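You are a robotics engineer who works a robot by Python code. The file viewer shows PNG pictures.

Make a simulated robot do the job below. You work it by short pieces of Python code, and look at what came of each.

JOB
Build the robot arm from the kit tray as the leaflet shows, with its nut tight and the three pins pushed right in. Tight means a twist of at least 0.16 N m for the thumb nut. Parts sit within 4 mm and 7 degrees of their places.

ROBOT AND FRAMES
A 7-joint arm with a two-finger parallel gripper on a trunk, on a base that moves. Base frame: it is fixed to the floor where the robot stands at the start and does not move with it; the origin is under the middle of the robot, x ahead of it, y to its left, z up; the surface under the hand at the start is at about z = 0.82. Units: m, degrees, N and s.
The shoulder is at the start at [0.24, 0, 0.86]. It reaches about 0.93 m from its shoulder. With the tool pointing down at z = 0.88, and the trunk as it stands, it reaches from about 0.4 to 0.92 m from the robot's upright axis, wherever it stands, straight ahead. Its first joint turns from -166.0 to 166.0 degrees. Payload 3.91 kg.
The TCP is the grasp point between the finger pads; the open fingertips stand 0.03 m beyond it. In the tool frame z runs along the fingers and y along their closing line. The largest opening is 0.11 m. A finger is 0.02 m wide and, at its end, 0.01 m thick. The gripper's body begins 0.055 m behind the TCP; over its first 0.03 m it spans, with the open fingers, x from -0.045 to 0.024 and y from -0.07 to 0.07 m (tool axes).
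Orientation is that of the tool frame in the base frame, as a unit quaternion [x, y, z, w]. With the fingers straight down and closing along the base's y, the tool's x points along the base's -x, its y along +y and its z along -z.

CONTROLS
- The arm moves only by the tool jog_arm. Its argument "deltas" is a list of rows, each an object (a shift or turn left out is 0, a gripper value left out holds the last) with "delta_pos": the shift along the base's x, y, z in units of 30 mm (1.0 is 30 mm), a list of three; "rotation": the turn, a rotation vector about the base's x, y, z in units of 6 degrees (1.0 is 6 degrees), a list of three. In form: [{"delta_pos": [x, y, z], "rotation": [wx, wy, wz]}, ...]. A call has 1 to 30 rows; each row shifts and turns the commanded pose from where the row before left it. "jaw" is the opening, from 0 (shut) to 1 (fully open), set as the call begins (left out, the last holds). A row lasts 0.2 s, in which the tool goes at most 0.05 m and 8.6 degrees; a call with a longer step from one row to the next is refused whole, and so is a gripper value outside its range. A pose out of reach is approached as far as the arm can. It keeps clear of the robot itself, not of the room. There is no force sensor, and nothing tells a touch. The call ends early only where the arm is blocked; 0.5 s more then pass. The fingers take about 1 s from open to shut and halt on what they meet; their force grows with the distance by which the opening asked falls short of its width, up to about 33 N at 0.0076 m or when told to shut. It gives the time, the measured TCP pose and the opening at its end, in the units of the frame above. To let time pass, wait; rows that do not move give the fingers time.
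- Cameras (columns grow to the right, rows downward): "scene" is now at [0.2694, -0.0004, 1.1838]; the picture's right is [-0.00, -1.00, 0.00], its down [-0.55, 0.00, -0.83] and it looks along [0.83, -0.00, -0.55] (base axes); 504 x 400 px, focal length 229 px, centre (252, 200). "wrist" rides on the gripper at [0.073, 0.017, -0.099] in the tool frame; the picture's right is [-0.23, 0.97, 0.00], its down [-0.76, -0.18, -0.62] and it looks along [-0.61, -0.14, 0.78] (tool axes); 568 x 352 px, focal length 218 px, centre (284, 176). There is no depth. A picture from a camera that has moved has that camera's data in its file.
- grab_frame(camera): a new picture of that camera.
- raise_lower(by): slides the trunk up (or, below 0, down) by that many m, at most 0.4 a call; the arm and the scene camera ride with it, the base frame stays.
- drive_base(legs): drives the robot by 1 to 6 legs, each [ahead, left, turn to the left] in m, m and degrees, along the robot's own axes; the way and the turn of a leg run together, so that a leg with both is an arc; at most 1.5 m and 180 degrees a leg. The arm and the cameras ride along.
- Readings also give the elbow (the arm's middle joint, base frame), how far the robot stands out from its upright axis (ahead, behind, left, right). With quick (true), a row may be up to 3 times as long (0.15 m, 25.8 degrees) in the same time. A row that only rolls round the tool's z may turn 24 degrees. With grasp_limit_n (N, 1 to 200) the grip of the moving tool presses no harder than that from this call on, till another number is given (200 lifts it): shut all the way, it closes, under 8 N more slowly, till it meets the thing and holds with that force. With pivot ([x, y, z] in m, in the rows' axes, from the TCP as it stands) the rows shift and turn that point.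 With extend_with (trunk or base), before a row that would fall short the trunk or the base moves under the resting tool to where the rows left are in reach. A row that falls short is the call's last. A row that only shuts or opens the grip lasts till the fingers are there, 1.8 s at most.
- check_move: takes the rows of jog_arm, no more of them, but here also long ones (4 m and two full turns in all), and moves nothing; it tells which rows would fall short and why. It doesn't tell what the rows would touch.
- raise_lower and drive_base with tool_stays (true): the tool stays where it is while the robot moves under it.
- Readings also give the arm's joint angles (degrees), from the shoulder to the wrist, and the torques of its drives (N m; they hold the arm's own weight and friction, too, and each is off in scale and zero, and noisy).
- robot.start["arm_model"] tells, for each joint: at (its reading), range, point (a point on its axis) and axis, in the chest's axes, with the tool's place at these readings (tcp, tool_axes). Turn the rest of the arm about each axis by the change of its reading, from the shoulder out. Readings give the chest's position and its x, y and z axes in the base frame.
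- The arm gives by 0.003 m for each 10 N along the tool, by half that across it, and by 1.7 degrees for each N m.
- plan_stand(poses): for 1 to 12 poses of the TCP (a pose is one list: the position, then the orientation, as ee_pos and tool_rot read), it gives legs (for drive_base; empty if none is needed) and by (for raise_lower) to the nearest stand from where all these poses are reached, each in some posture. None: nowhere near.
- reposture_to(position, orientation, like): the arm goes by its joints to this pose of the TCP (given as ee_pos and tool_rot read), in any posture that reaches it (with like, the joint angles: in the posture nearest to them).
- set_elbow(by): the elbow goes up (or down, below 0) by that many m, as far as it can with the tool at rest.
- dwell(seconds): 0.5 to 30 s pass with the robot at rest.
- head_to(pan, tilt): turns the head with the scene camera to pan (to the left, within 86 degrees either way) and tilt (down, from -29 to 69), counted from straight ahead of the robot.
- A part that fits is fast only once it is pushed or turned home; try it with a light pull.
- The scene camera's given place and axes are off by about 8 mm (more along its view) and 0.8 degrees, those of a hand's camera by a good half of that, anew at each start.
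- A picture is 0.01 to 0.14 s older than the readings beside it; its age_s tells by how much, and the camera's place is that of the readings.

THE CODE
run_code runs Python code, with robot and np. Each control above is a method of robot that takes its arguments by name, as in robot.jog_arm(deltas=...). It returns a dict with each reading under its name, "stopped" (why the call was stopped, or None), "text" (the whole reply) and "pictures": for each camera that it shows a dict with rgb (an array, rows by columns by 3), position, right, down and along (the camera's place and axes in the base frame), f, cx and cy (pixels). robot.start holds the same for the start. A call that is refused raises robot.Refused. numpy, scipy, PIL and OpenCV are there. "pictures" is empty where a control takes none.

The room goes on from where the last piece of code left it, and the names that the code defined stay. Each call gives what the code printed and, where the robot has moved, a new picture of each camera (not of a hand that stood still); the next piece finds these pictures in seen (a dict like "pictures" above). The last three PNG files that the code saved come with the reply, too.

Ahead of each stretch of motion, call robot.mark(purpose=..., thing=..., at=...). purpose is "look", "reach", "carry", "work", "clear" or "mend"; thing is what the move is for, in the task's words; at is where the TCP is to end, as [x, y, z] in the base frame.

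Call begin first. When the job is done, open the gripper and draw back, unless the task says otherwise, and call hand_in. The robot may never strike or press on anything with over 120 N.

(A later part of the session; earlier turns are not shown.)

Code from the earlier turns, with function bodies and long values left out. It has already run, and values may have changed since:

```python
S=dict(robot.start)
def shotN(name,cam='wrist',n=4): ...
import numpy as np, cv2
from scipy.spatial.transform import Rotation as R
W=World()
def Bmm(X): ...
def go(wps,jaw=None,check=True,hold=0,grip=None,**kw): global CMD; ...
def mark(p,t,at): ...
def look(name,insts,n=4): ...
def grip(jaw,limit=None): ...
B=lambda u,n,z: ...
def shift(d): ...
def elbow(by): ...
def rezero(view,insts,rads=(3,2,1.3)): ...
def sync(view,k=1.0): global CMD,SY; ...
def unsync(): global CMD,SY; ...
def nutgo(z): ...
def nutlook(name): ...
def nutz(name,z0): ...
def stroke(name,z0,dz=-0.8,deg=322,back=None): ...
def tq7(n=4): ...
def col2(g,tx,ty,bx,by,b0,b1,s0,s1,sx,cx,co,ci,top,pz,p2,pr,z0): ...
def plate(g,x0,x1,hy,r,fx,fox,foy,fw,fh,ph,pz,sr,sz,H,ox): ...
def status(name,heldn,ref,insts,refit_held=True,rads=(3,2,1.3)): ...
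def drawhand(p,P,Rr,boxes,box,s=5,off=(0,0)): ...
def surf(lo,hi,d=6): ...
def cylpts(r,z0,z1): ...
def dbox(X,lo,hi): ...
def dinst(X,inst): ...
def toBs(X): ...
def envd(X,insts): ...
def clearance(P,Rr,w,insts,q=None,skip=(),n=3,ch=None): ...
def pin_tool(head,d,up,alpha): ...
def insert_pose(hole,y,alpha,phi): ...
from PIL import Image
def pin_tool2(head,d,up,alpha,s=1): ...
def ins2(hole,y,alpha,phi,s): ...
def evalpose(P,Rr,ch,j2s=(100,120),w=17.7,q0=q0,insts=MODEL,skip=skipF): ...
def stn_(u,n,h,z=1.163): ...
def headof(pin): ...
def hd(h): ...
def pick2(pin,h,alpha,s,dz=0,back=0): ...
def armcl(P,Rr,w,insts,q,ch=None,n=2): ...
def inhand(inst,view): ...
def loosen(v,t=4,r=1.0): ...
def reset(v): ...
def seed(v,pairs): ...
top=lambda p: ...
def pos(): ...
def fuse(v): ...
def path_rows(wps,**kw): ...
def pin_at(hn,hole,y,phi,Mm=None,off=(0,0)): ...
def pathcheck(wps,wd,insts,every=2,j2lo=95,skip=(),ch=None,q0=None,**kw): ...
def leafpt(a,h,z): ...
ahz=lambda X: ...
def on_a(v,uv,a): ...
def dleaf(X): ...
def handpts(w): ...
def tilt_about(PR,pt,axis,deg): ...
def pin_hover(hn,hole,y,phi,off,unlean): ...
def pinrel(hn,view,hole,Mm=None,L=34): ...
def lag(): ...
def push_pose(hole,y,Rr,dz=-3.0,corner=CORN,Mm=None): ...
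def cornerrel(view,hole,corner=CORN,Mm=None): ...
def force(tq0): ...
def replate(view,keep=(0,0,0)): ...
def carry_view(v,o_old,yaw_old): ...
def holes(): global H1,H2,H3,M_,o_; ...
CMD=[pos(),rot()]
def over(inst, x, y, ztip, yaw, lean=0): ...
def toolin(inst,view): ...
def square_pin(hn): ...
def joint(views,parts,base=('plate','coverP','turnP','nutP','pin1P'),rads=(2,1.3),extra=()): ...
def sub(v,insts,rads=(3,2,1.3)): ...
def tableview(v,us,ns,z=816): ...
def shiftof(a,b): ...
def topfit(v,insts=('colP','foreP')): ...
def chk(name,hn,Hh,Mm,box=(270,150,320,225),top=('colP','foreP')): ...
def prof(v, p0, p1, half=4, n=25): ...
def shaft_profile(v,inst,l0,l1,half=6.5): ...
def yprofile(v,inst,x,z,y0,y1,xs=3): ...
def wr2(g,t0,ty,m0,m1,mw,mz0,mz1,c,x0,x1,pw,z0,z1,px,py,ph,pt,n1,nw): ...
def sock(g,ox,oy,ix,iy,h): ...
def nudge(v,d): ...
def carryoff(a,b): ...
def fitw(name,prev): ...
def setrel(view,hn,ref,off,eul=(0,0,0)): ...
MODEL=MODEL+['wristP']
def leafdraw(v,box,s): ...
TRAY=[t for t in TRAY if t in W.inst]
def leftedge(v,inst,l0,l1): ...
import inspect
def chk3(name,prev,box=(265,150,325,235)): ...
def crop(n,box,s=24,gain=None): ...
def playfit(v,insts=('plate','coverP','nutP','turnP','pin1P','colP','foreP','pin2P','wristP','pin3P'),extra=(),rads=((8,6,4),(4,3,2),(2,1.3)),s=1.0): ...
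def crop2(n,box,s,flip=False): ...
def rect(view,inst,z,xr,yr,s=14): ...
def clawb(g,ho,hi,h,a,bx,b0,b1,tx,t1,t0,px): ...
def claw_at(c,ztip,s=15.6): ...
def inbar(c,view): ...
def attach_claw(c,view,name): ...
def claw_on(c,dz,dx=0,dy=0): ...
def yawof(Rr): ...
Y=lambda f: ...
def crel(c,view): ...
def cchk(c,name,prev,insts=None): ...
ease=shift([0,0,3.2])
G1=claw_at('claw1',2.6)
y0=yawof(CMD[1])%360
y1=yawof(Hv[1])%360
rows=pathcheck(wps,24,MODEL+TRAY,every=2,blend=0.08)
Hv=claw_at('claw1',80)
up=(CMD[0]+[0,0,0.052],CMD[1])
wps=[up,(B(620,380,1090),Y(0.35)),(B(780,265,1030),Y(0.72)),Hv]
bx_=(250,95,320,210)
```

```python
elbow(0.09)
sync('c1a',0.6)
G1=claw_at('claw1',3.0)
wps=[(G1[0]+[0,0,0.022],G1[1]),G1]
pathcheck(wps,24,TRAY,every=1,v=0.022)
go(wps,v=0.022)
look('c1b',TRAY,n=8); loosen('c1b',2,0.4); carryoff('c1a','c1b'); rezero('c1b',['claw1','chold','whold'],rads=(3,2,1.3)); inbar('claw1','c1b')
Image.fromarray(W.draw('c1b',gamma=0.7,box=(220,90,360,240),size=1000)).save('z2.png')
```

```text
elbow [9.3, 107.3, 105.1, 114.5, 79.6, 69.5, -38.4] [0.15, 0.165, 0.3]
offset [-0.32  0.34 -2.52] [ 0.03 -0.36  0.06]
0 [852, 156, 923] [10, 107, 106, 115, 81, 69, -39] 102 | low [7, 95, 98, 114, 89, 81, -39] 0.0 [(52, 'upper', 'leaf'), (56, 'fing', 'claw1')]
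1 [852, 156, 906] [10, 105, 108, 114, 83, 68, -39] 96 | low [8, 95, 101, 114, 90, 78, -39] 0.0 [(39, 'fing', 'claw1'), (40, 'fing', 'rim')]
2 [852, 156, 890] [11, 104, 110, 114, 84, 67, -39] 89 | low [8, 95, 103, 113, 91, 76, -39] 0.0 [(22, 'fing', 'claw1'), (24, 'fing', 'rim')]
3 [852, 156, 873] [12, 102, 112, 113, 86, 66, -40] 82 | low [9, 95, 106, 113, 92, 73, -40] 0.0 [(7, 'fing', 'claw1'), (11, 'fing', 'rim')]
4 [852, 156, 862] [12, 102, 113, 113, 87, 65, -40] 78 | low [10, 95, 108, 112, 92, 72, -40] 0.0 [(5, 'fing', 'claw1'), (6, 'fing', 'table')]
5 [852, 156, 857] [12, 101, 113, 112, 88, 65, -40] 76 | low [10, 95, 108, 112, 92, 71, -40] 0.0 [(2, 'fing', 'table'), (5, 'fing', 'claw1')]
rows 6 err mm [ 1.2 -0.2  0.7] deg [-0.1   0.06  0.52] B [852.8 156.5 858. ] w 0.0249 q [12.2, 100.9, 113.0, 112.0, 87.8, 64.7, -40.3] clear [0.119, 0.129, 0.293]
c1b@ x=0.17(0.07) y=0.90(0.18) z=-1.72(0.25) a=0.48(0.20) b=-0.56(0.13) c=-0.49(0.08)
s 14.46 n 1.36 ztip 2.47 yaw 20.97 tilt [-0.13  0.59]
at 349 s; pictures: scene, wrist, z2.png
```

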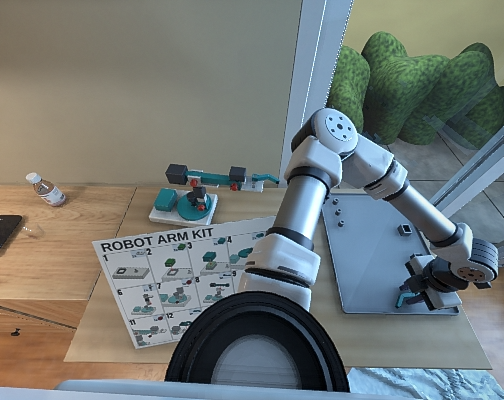

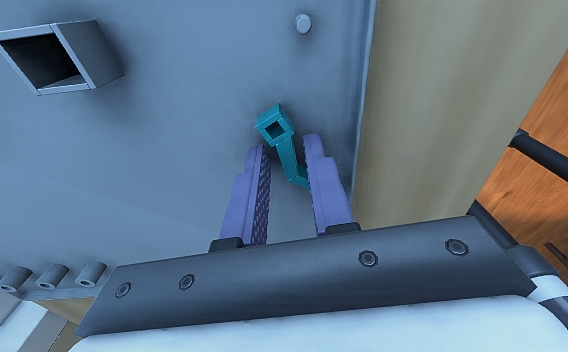

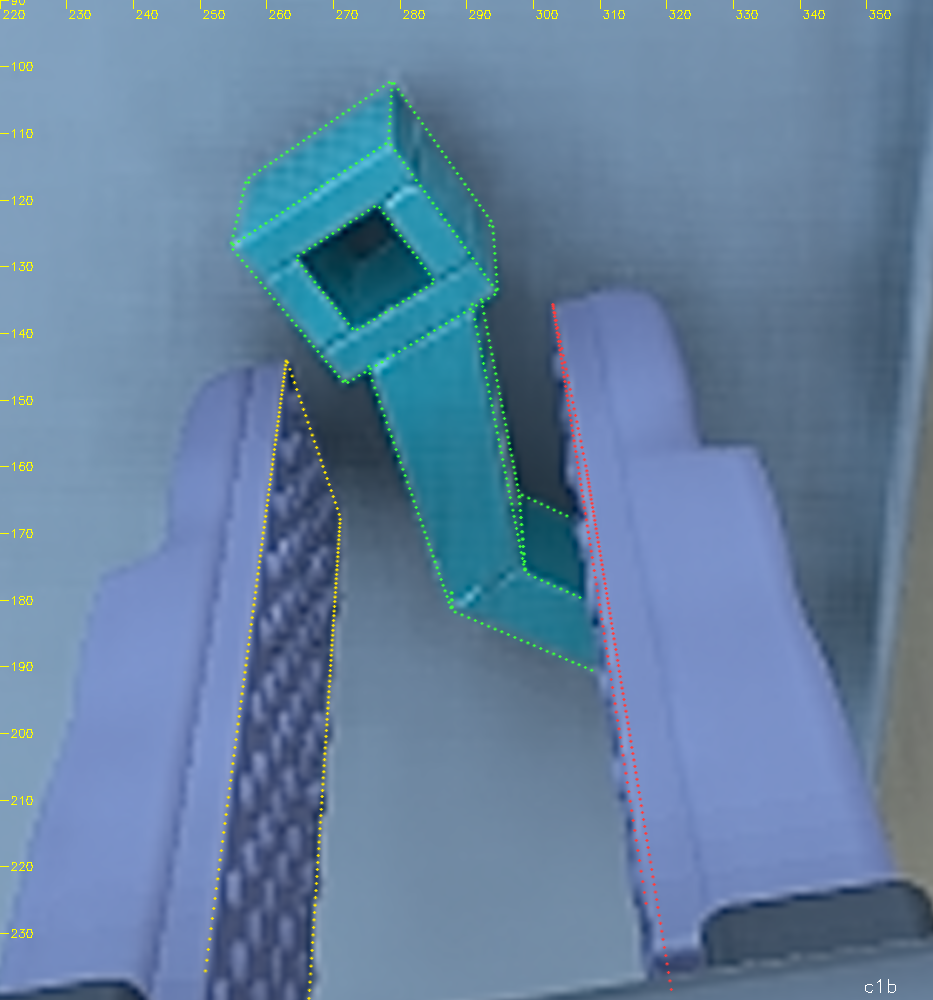

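```python
grip(0.0)
attach_claw('claw1','c1b','claw1H'); W.p['claw1H:y']=-2.95; W.prior['claw1H:y']=(-2.95,0.5)
W.prior['claw1H:rx']=(0,0.3); W.prior['claw1H:ry']=(0,0.4); W.prior['claw1H:z']=(W.p['claw1H:z'],0.35)
look('c1c',['claw1H','chold','whold'],n=8); loosen('c1c',1,0.2); carryoff('c1b','c1c')
W.fit([('c1c','claw1H')],['claw1H:'],rads=(3,2,1.3),verbose=False); W.show('claw1H:')
Image.fromarray(W.draw('c1c',gamma=0.7,box=(220,90,360,240),size=900)).save('z2.png')
unsync()
Hv=claw_on('claw1',14.4+11); y0=yawof(CMD[1])%360; y1=yawof(Hv[1])%360; print(y0,y1,Bmm(Hv[0]*1000))
wps=[(CMD[0]+[0,0,0.07],CMD[1]),(B(780,265,1030),Y(0.35)),(B(620,370,1095),Y(0.72)),(Hv[0]+[0,0,0.03],Hv[1]),Hv]
rows=pathcheck(wps,9,MODEL+['chold','whold'],every=2,blend=0.08); print(len(rows))
print(clearance(*claw_on('claw1',0),22,MODEL,n=6))
```

```text
width 0.0089 t 349.7
claw1H: x=21.20(0.17) y=-2.92(0.09) z=37.02(0.30) rx=0.06(0.28) ry=0.06(0.32) yaw=0.13(0.22)
121.57967894850998 266.61653697358713 [ 458.6892  377.5508 1061.4184]
0 [853, 155, 881] [11, 103, 111, 113, 86, 66, -39] 84 | low [9, 95, 105, 113, 91, 75, -40] 0.0 [(22, 'fing', 'rim'), (26, 'fing', 'table')]
2 [844, 168, 941] [7, 108, 105, 114, 79, 70, -42] 107 | low [5, 95, 95, 115, 88, 83, -43] 0.0 [(52, 'upper', 'leaf'), (68, 'forearm', 'leaf')]
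4 [823, 200, 970] [1, 111, 102, 115, 75, 71, -50] 118 | low [-1, 95, 91, 115, 86, 87, -53] 0.0 [(54, 'upper', 'leaf'), (72, 'forearm', 'leaf')]
6 [803, 231, 999] [-4, 115, 100, 115, 71, 72, -58] 129 | low [-6, 95, 87, 115, 84, 91, -63] 0.0 [(55, 'upper', 'leaf'), (81, 'forearm', 'leaf')]
8 [777, 262, 1025] [-10, 118, 98, 114, 67, 72, -66] 140 | low [-11, 95, 83, 114, 82, 95, -72] 0.0 [(57, 'upper', 'leaf'), (93, 'forearm', 'leaf')]
10 [740, 291, 1046] [-18, 121, 96, 115, 63, 73, -73] 149 | low [-17, 95, 79, 115, 81, 98, -81] 0.0 [(58, 'upper', 'leaf'), (106, 'forearm', 'leaf')]
12 [697, 319, 1064] [-26, 124, 95, 115, 60, 73, -80] 159 | low [-24, 95, 76, 115, 80, 100, -90] 0.0 [(59, 'upper', 'leaf'), (109, 'forearm', 'leaf')]
14 [654, 348, 1081] [-33, 124, 92, 114, 59, 75, -87] 149 | low [-30, 95, 74, 114, 79, 103, -97] 0.0 [(61, 'upper', 'leaf'), (91, 'cam', 'wall')]
16 [605, 367, 1092] [-41, 124, 90, 114, 59, 77, -95] 130 | low [-37, 95, 72, 114, 78, 104, -106] 0.0 [(62, 'upper', 'leaf'), (71, 'cam', 'wall')]
18 [550, 373, 1093] [-50, 124, 89, 116, 59, 77, -103] 124 | low [-45, 95, 71, 116, 77, 104, -114] 0.0 [(62, 'fing', 'claw2P'), (64, 'upper', 'leaf')]
20 [492, 376, 1092] [-59, 124, 88, 118, 59, 76, -111] 122 | low [-54, 95, 71, 118, 77, 104, -121] 0.0 [(48, 'fing', 'claw2P'), (57, 'fing', 'wristP')]
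22 [459, 378, 1072] [-63, 123, 90, 119, 61, 74, -115] 121 | low [-59, 95, 74, 119, 78, 101, -125] 0.0 [(25, 'fing', 'claw2P'), (25, 'fing', 'wristP')]
23 [459, 378, 1061] [-63, 123, 92, 120, 62, 73, -116] 121 | low [-60, 95, 76, 120, 79, 100, -125] 0.0 [(15, 'fing', 'wristP'), (17, 'fing', 'claw2P')]
24
[(3, 'fing', 'wristP'), (9, 'fing', 'claw2P'), (44, 'fing', 'foreP'), (47, 'fing', 'pin3P'), (54, 'body', 'wristP'), (76, 'body', 'claw2P')]
at 350 s; pictures: scene, wrist, z2.png
```

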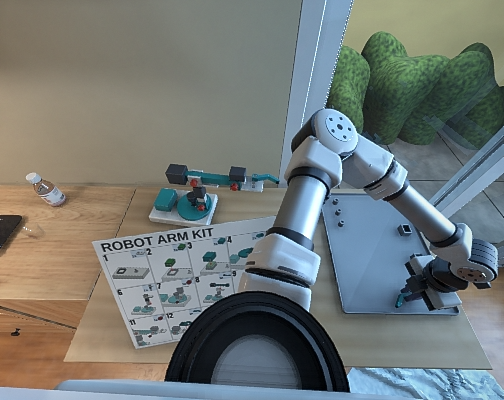

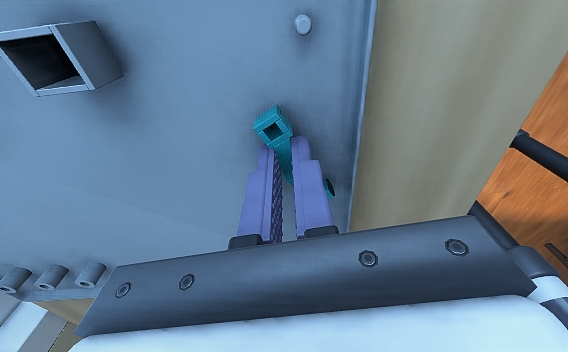

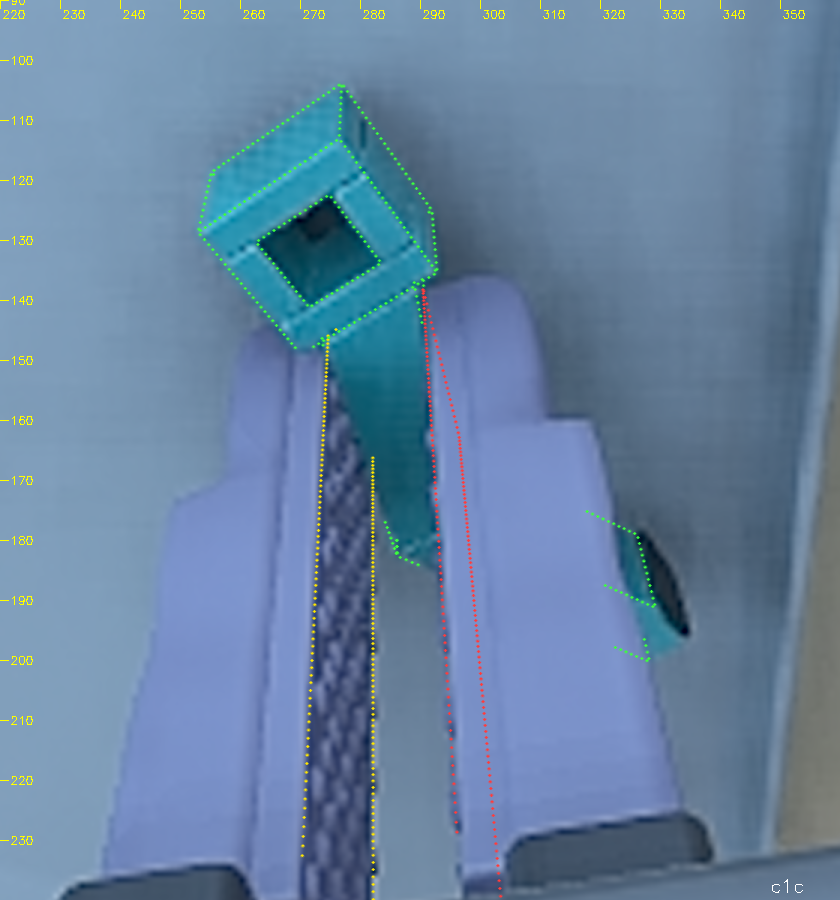

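```python
mark('carry','claw (near one)',claw_on('claw1',0)[0])
go(wps,blend=0.08)
def cchk(c,name,prev=None,insts=('wristP','pin3P'),bx_=(215,20,385,190)):
    look(name,MODEL+[c+'H'],n=8); loosen(name,3,0.7)
    if prev: carryoff(prev,name)
    W.fit([(name,c+'H')],[c+'H:'],rads=(2,1.3),verbose=False); W.show(c+'H:')
    rezero(name,list(insts),rads=(4,3,2,1.3)); r=crel(c,name)
    Image.fromarray(np.hstack([W.draw(name,gamma=0.7,box=bx_,size=900),W.draw(name,gamma=0.7,box=bx_,size=900,over=False)])).save('z2.png'); return r
d,e=cchk('claw1','c1d',bx_=(190,20,380,210))
```

```text
rows 24 err mm [ 0.9  0.1 -0.3] deg [0.03 0.13 0.47] B [ 459.   378.4 1061.1] w 0.0089 q [-61.9, 107.4, 83.0, 119.7, 71.8, 87.3, -122.4] clear [0.175, 0.188, 0.156]
claw1H: x=21.15(0.16) y=-2.95(0.09) z=36.87(0.29) rx=0.10(0.27) ry=0.11(0.30) yaw=0.15(0.21)
c1d@ x=0.37(0.15) y=0.12(0.07) z=0.76(0.17) a=0.01(0.11) b=-0.03(0.11) c=0.33(0.10)
c1d claw1 hub off [ 0.65  1.21 26.24] deg [-0.1   0.08  0.89]
at 355 s; pictures: scene, wrist, z2.png
```

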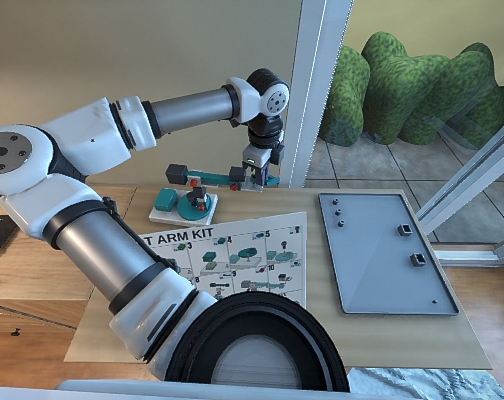

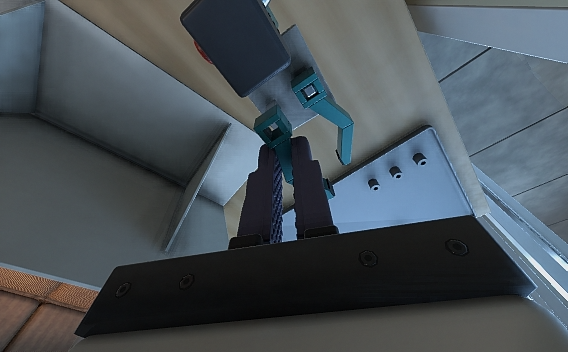

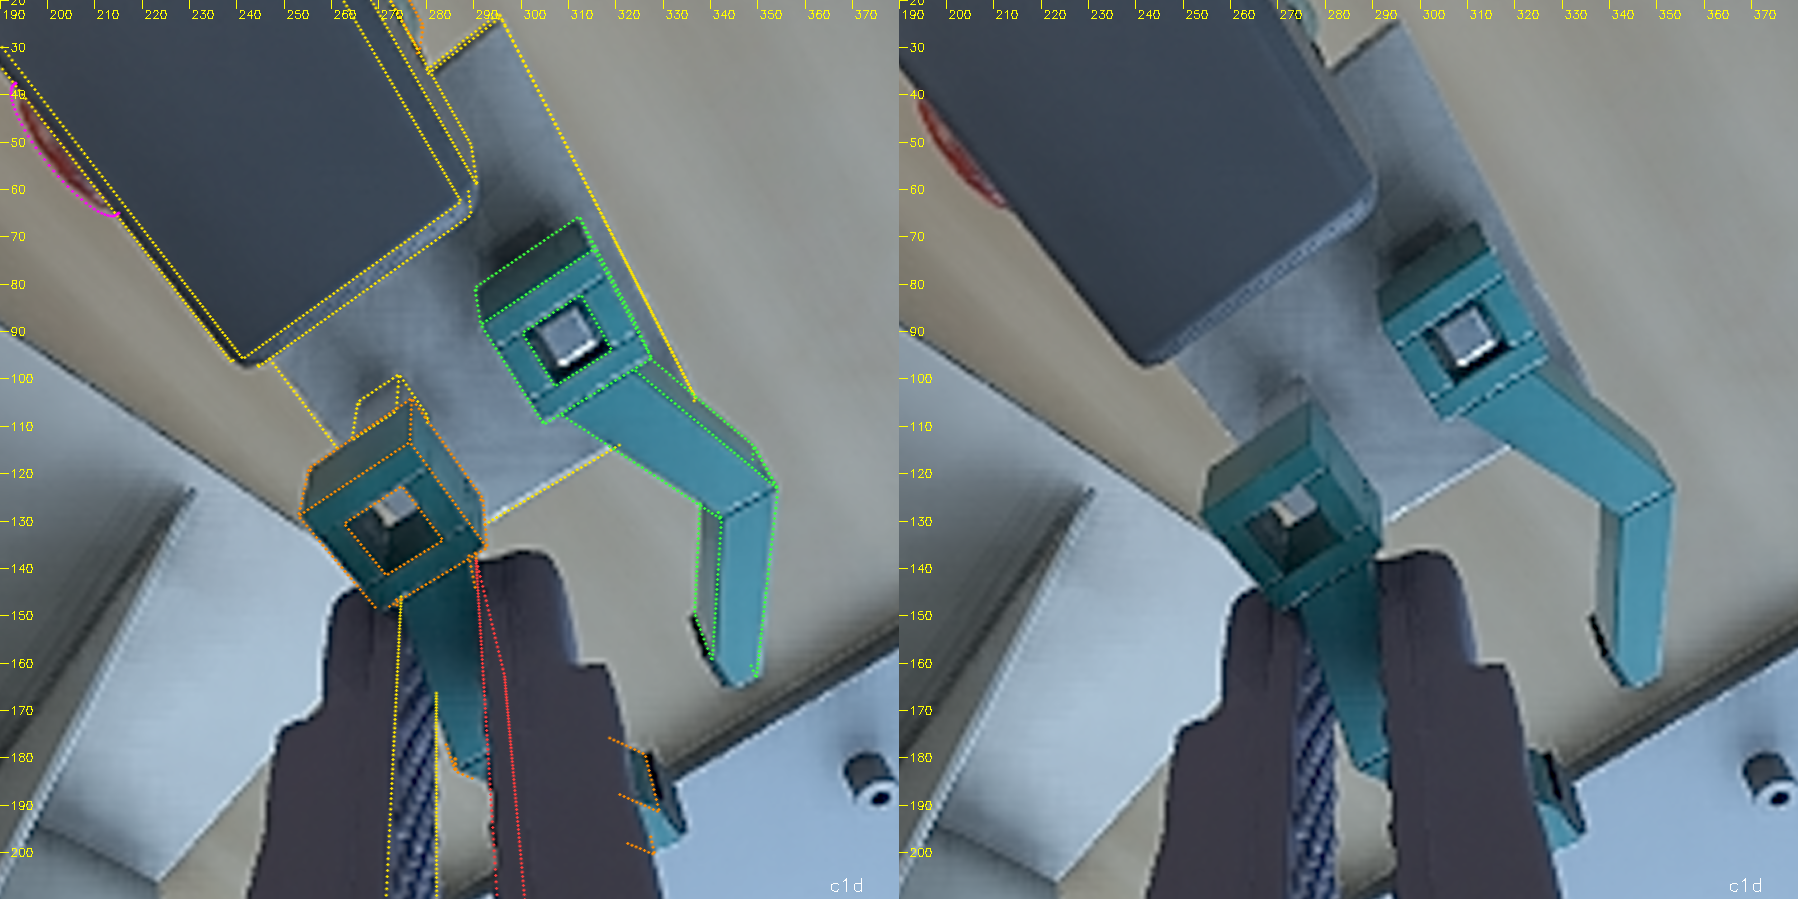

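```python
sync('c1d',0.8)
go([claw_on('claw1',17.3)],v=0.005)
d,e=cchk('claw1','c1e','c1d',insts=('wristP','pin3P','claw2P'),bx_=(215,50,355,190))
```

```text
offset [ 1.87 -0.88  0.79] [-0.01  0.07  0.9 ]
rows 4 err mm [-1.9  1.6 -0.8] deg [-0.42 -0.13  0.13] B [ 456.3  376.6 1052.4] w 0.0089 q [-62.6, 106.5, 83.8, 120.6, 72.8, 86.4, -121.8] clear [0.171, 0.181, 0.151]
claw1H: x=21.09(0.17) y=-2.92(0.09) z=36.89(0.30) rx=0.07(0.27) ry=0.15(0.31) yaw=0.18(0.21)
c1e@ x=0.15(0.08) y=0.21(0.05) z=0.66(0.12) a=0.09(0.09) b=-0.15(0.09) c=0.15(0.05)
c1e claw1 hub off [-1.21 -1.16 16.95] deg [ 0.21 -0.34  0.23]
at 356 s; pictures: scene, wrist, z2.png
```

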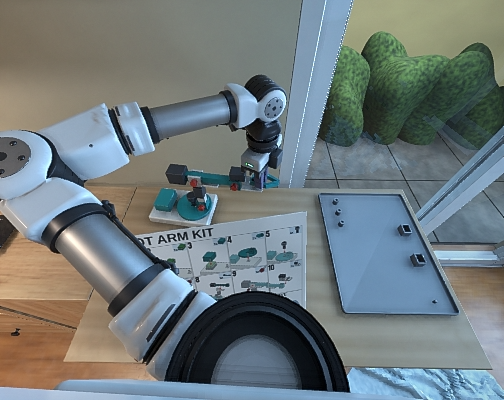

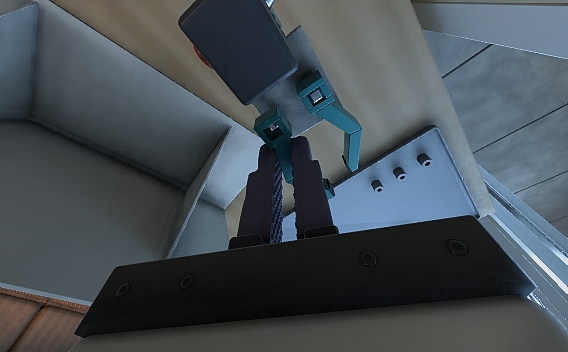

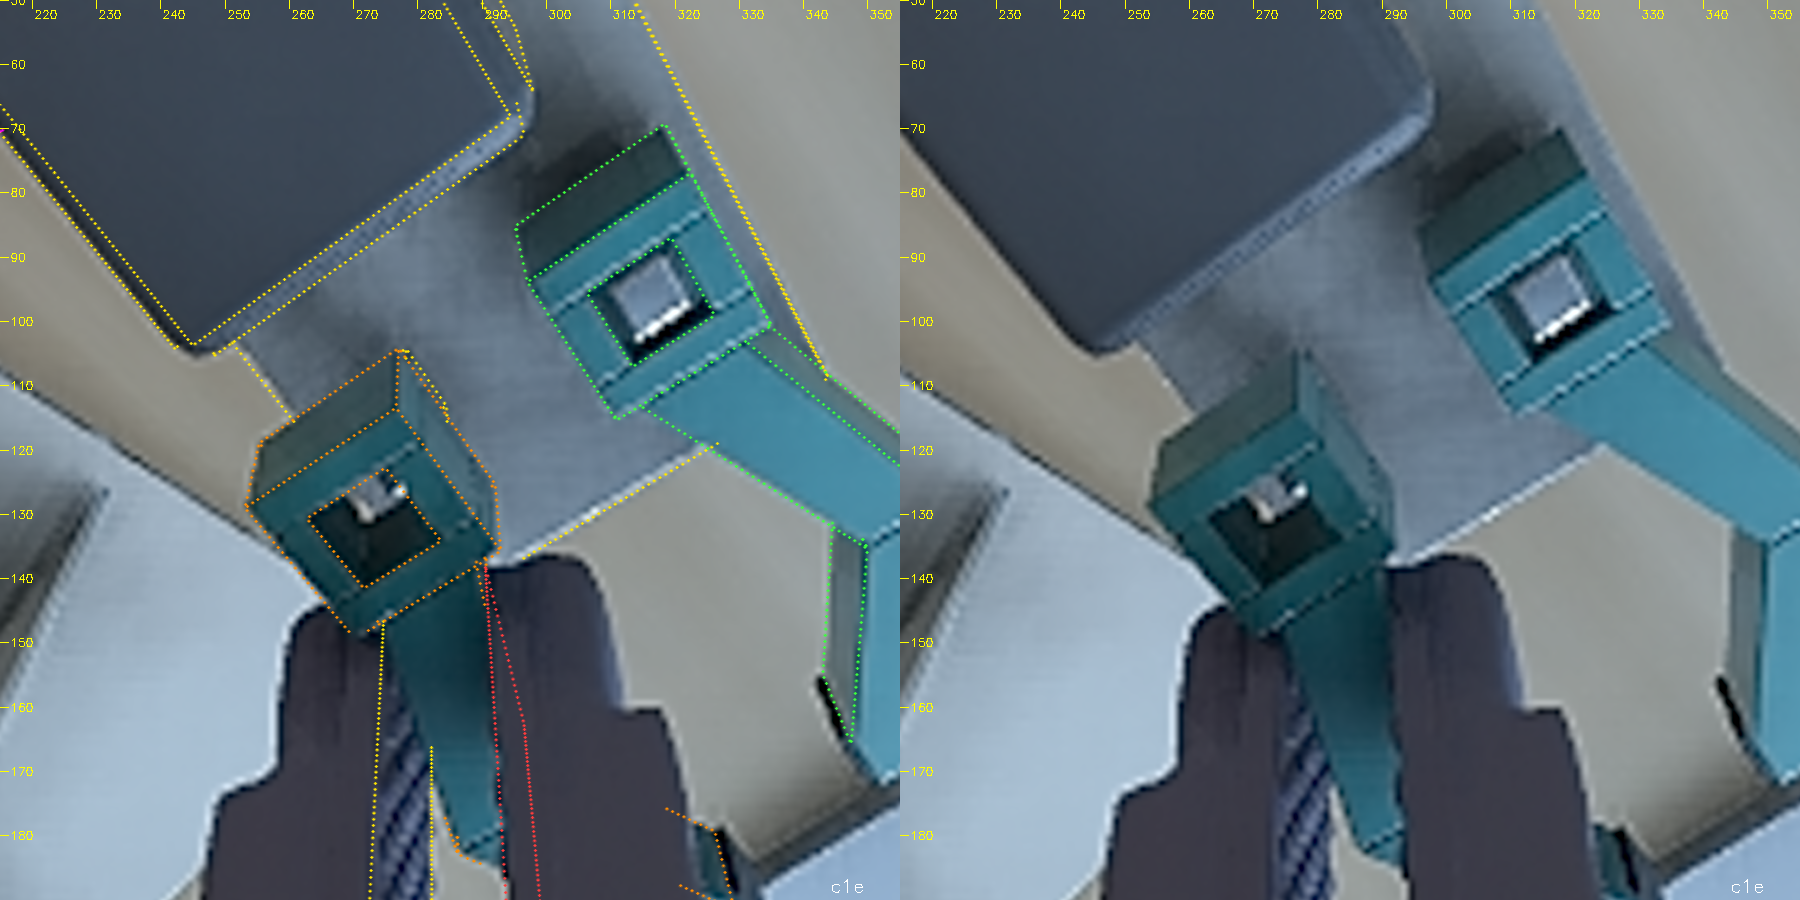

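```python
Mw=W.pose('wristP')[1]; tq0=list(S['joint torques'])
go([shift(Mw@[0.8,0.8,-1.0]),shift(Mw@[0.8,0.8,-8.2])],v=0.002,blend=0.0005)
d,e=cchk('claw1','c1f','c1e',insts=('wristP','pin3P','claw2P'),bx_=(215,50,355,190)); print(force(tq0))
```

```text
rows 6 err mm [-0.6  1.4 -1.6] deg [-0.42 -0.13  0.13] B [ 457.9  378.5 1043.4] w 0.0089 q [-62.2, 106.1, 84.8, 120.7, 73.7, 85.8, -122.1] clear [0.168, 0.178, 0.15]
claw1H: x=21.06(0.18) y=-2.96(0.09) z=36.91(0.30) rx=0.11(0.27) ry=0.20(0.31) yaw=0.15(0.21)
c1f@ x=-0.05(0.07) y=0.08(0.03) z=1.73(0.10) a=0.34(0.08) b=-0.10(0.09) c=-0.16(0.05)
c1f claw1 hub off [-0.3   0.38  9.36] deg [ 0.18 -0.1  -0.05]
(array([ 0.4, -0.2, -0.4]), array([ 0.12,  0.06, -0.05,  0.62, -0.03, -0.04, -0.04]))
at 357 s; pictures: scene, wrist, z2.png
```

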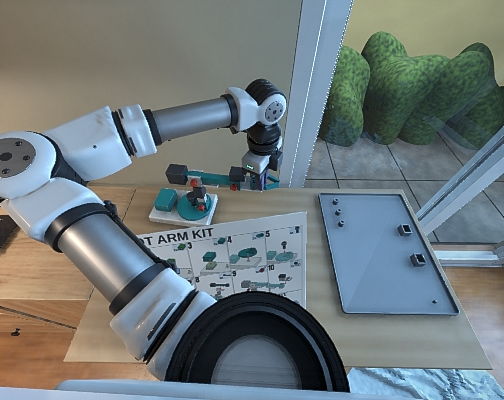

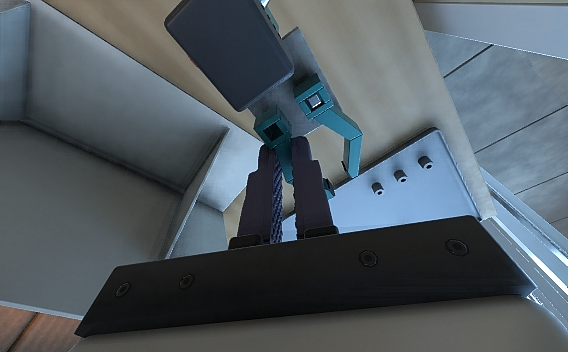

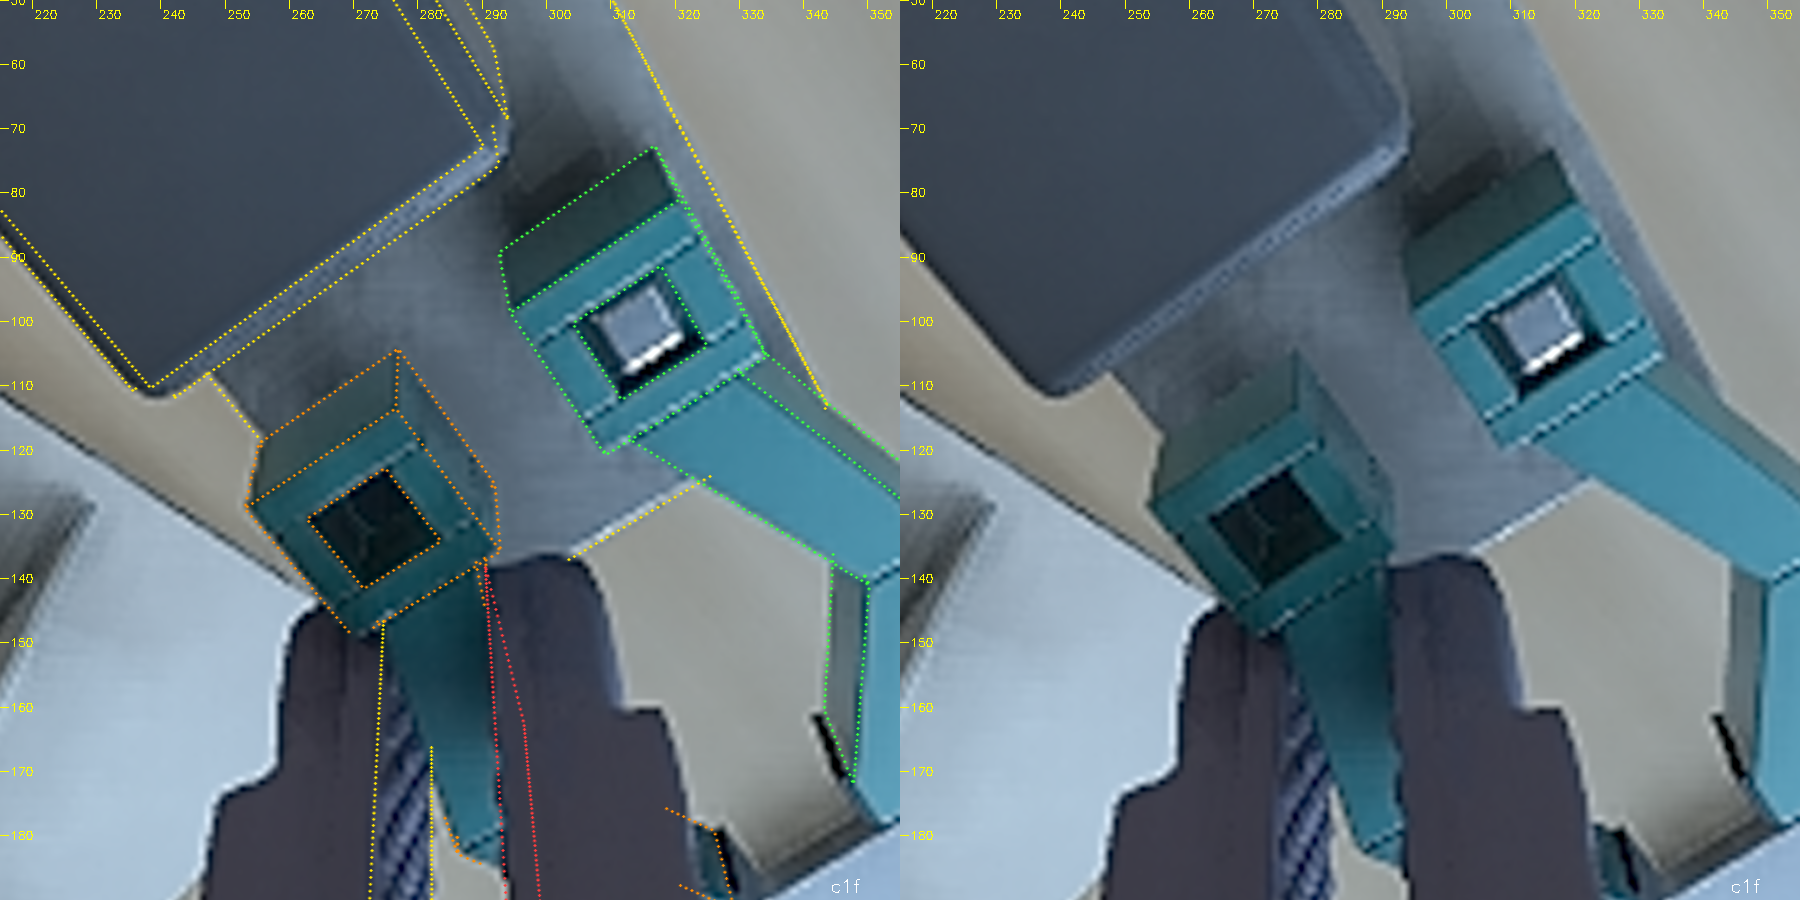

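```python
go([shift(Mw@[0.3,-0.2,-11.0])],v=0.004)
d,e=cchk('claw1','c1g','c1f',insts=('wristP','pin3P','claw2P'),bx_=(215,50,355,190)); print(force(tq0))
```

```text
rows 5 err mm [-0.6  0.8 -0.6] deg [-0.42 -0.3  -0.12] B [ 458.7  378.  1033.4] w 0.0089 q [-62.0, 105.5, 86.1, 121.2, 74.9, 84.9, -122.4] clear [0.165, 0.173, 0.147]
claw1H: x=21.18(0.18) y=-2.99(0.09) z=36.90(0.30) rx=0.04(0.27) ry=0.22(0.31) yaw=0.12(0.21)
c1g@ x=0.29(0.05) y=1.01(0.03) z=2.37(0.09) a=-0.75(0.07) b=-0.56(0.07) c=0.64(0.05)
c1g claw1 hub off [0.39 0.13 0.01] deg [ 0.47 -1.19  0.6 ]
(array([-1.7, -0.1, -2.6]), array([-0.88, -0.08,  1.04,  0.41,  0.23,  0.27, -0.07]))
at 359 s; pictures: scene, wrist, z2.png
```

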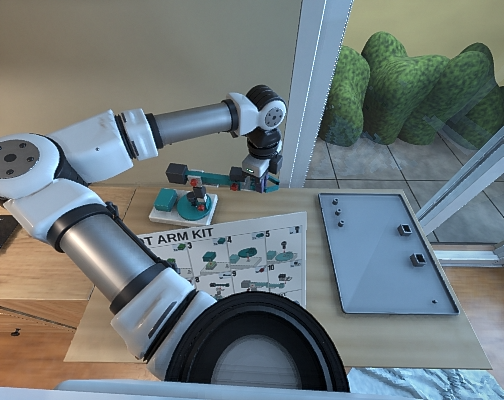

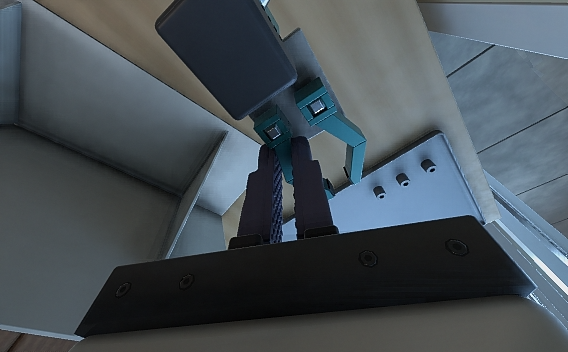

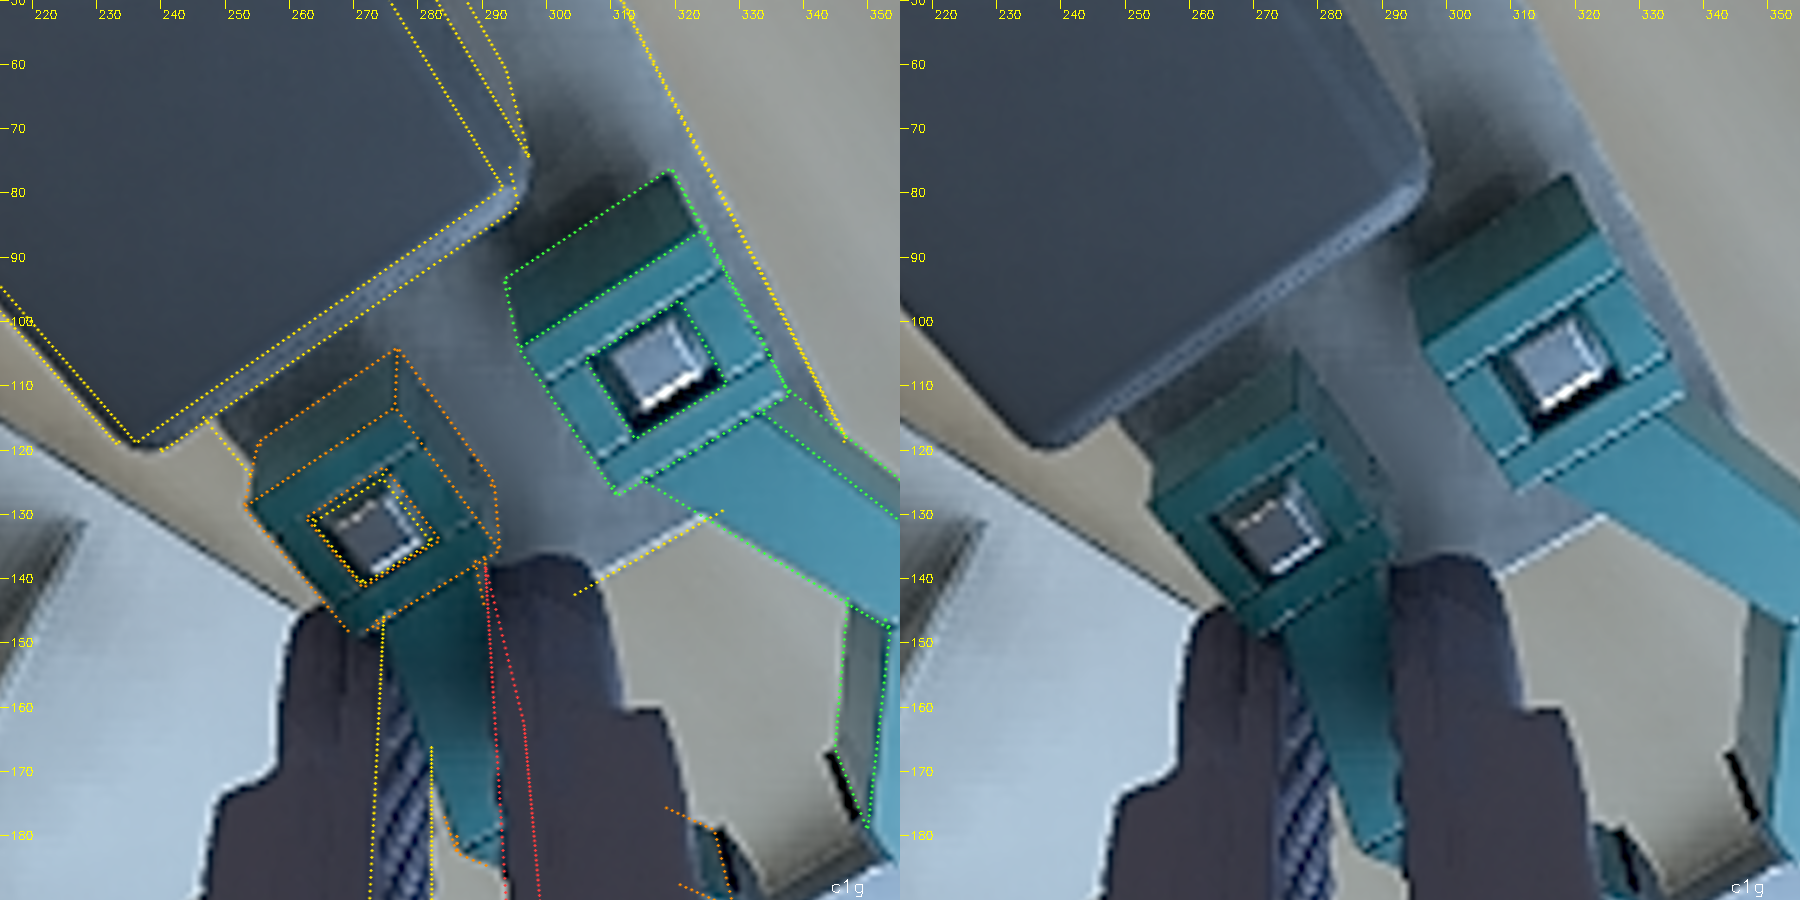

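```python
up=(CMD[0]+[0,0,0.047],CMD[1])
mark('clear','claw (near one)',up[0])
go([shift([0,0,1.8])],v=0.004)
grip(0.19)
go([up],v=0.025)
W.place('claw1P','clawb',[50.1,-14.11,17.6],0,parent='wristP',R0=np.diag([1,-1,1.]),sig=(1,0.6,2,2.5,4,3)); W.p['claw1P:ry']=3.5
MODEL.append('claw1P')
look('c1h',MODEL,n=8); loosen('c1h',3,0.7); rezero('c1h',['wristP','pin3P','claw2P'],rads=(4,3,2,1.3))
for r_ in ((3,2,1.3),(2,1.3)): W.fit([('c1h','claw1P'),('c1h','claw2P')],['claw1P:','claw2P:'],rads=r_,verbose=False)
W.show('claw1P:'); W.show('claw2P:')
bx_=(190,0,380,190)
Image.fromarray(np.hstack([W.draw('c1h',gamma=0.7,box=bx_,size=900),W.draw('c1h',gamma=0.7,box=bx_,size=900,over=False)])).save('z2.png')
```

```text
rows 2 err mm [ 0.1  0.5 -0.8] deg [-0.42 -0.13  0.04] B [ 459.2  378.5 1035. ] w 0.0089 q [-62.1, 105.6, 85.9, 121.1, 74.7, 85.0, -122.4] clear [0.165, 0.173, 0.148]
width 0.0212 t 359.9
rows 4 err mm [-1.8  0.2 -1.6] deg [-0.42 -0.13 -0.44] B [ 458.7  376.7 1079.4] w 0.0212 q [-62.7, 108.6, 80.8, 119.0, 69.5, 88.4, -120.5] clear [0.182, 0.197, 0.163]
c1h@ x=0.55(0.15) y=0.12(0.15) z=-0.85(0.18) a=0.54(0.14) b=0.25(0.11) c=0.69(0.06)
claw1P: x=50.87(0.35) y=-13.96(0.22) z=16.75(0.86) rx=-0.60(0.63) ry=5.19(0.64) yaw=0.48(0.23)
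claw2P: x=51.19(0.31) y=13.92(0.14) z=15.26(0.82) rx=0.64(0.61) ry=4.10(0.50) yaw=0.57(0.19)
at 361 s; pictures: scene, wrist, z2.png
```

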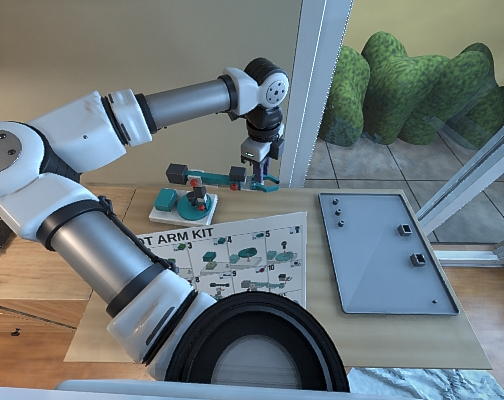

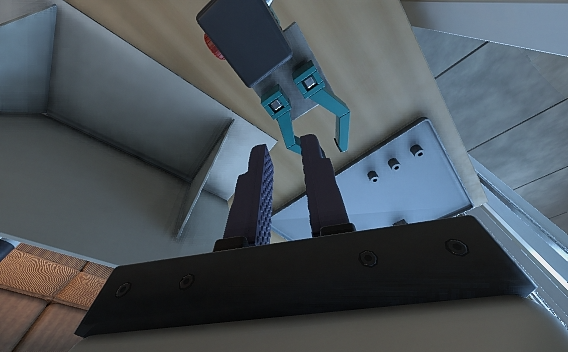

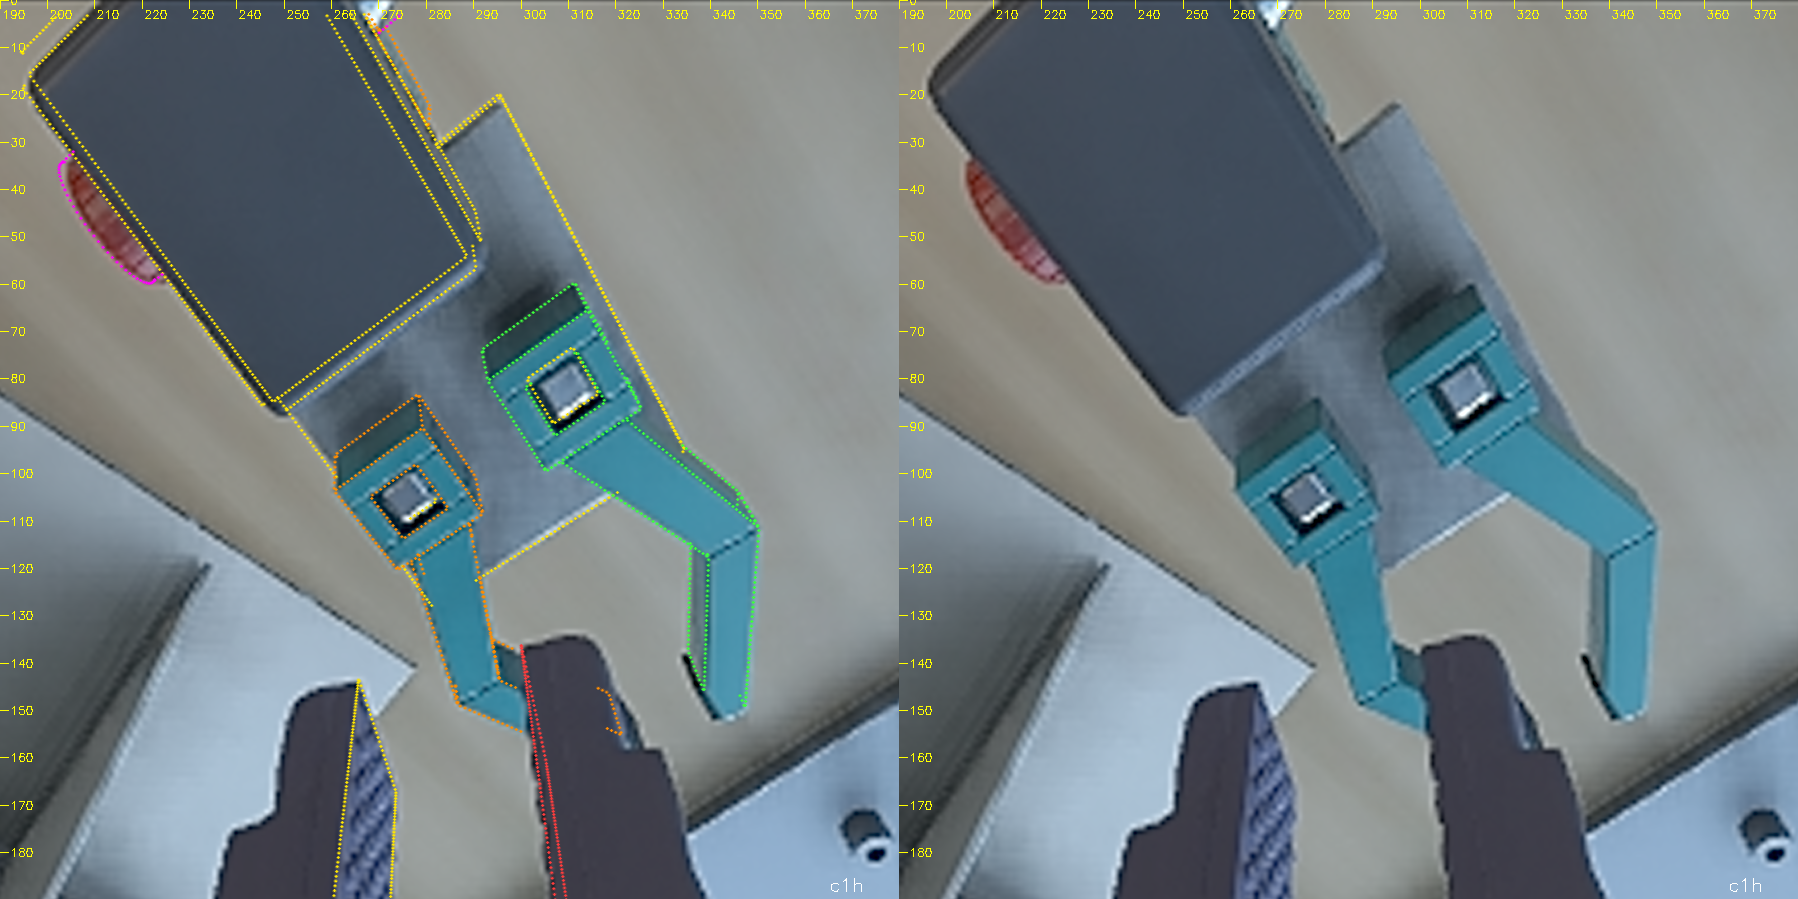

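```python
Mw=W.pose('wristP')[1]
for k,a in zip(('x','y','z','rx','ry','yaw'),(50.1,14.09,18.0,0.4,3.7,0.1)): W.p['claw2P:'+k]=a
for k,a in zip(('x','y','z','rx','ry','yaw'),(50.1,-14.09,18.0,-0.4,3.7,0.1)): W.p['claw1P:'+k]=a
for k in 'xyzabc': W.p['c1h@'+k]=W.p['c1d@'+k]
loosen('c1h',2,0.4); rezero('c1h',['wristP','claw2P'],rads=(2,1.3,1.0))
vs=['c2i','c1d','c1e','c1f','c1g','c1h']
W.fit([(v,i) for v in vs for i in ('wristP','claw2P')]+[('c1h','claw1P')],[v+'@' for v in vs]+['claw1P:','claw2P:'],rads=(1.5,1.1),verbose=False)
W.show('claw1P:'); W.show('claw2P:'); [W.show(v+'@') for v in vs]
bx_=(230,30,370,170)
Image.fromarray(np.hstack([W.draw('c1h',gamma=0.7,box=bx_,size=900),W.draw('c1h',gamma=0.7,box=bx_,size=900,over=False)])).save('z2.png')
op,Mp=W.pose('plate')
for i in ('turnP','colP','foreP','wristP','claw1P','claw2P'):
    o,M=W.pose(i); M=M@np.diag([1,np.sign(np.linalg.det(M)),1]); print(i,np.round(Mp.T@(o-op),1),np.round(R.from_matrix(Mp.T@M).as_euler('xyz',degrees=True),1))
```

```text
c1h@ x=0.43(0.17) y=-0.31(0.15) z=-0.37(0.24) a=0.50(0.13) b=0.03(0.13) c=0.54(0.08)
claw1P: x=50.75(0.42) y=-13.99(0.24) z=17.28(1.00) rx=-0.78(0.66) ry=3.04(0.74) yaw=1.01(0.28)
claw2P: x=50.44(0.12) y=13.85(0.05) z=17.51(0.23) rx=0.03(0.21) ry=3.43(0.16) yaw=0.24(0.07)
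c2i@ x=-0.28(0.07) y=0.02(0.07) z=1.70(0.13) a=0.18(0.08) b=-0.10(0.11) c=-0.02(0.07)
c1d@ x=0.09(0.12) y=0.13(0.07) z=0.79(0.15) a=0.02(0.10) b=-0.21(0.10) c=0.15(0.07)
c1e@ x=-0.13(0.10) y=0.18(0.05) z=0.50(0.13) a=0.18(0.09) b=-0.35(0.10) c=-0.06(0.07)
c1f@ x=-0.24(0.09) y=0.06(0.04) z=1.65(0.12) a=0.38(0.09) b=-0.26(0.10) c=-0.30(0.06)
c1g@ x=0.14(0.07) y=1.06(0.04) z=2.48(0.11) a=-0.70(0.08) b=-0.67(0.08) c=0.50(0.06)
c1h@ x=0.36(0.18) y=-0.31(0.14) z=-0.28(0.23) a=0.47(0.13) b=0.02(0.13) c=0.47(0.08)
turnP [ 0.9  0.1 -0.2] [0.  0.  0.9]
colP [34.5  1.1 13.8] [0.3 1.  0.5]
foreP [ 36.5   0.7 131.7] [ 0.3 -0.   0.3]
wristP [151.8   1.3 137.2] [0.3 0.4 0.4]
claw1P [202.7 -12.5 154. ] [-0.5  3.4  1.4]
claw2P [202.2  15.3 154.4] [0.3 3.8 0.6]
at 361 s; pictures: z2.png
```

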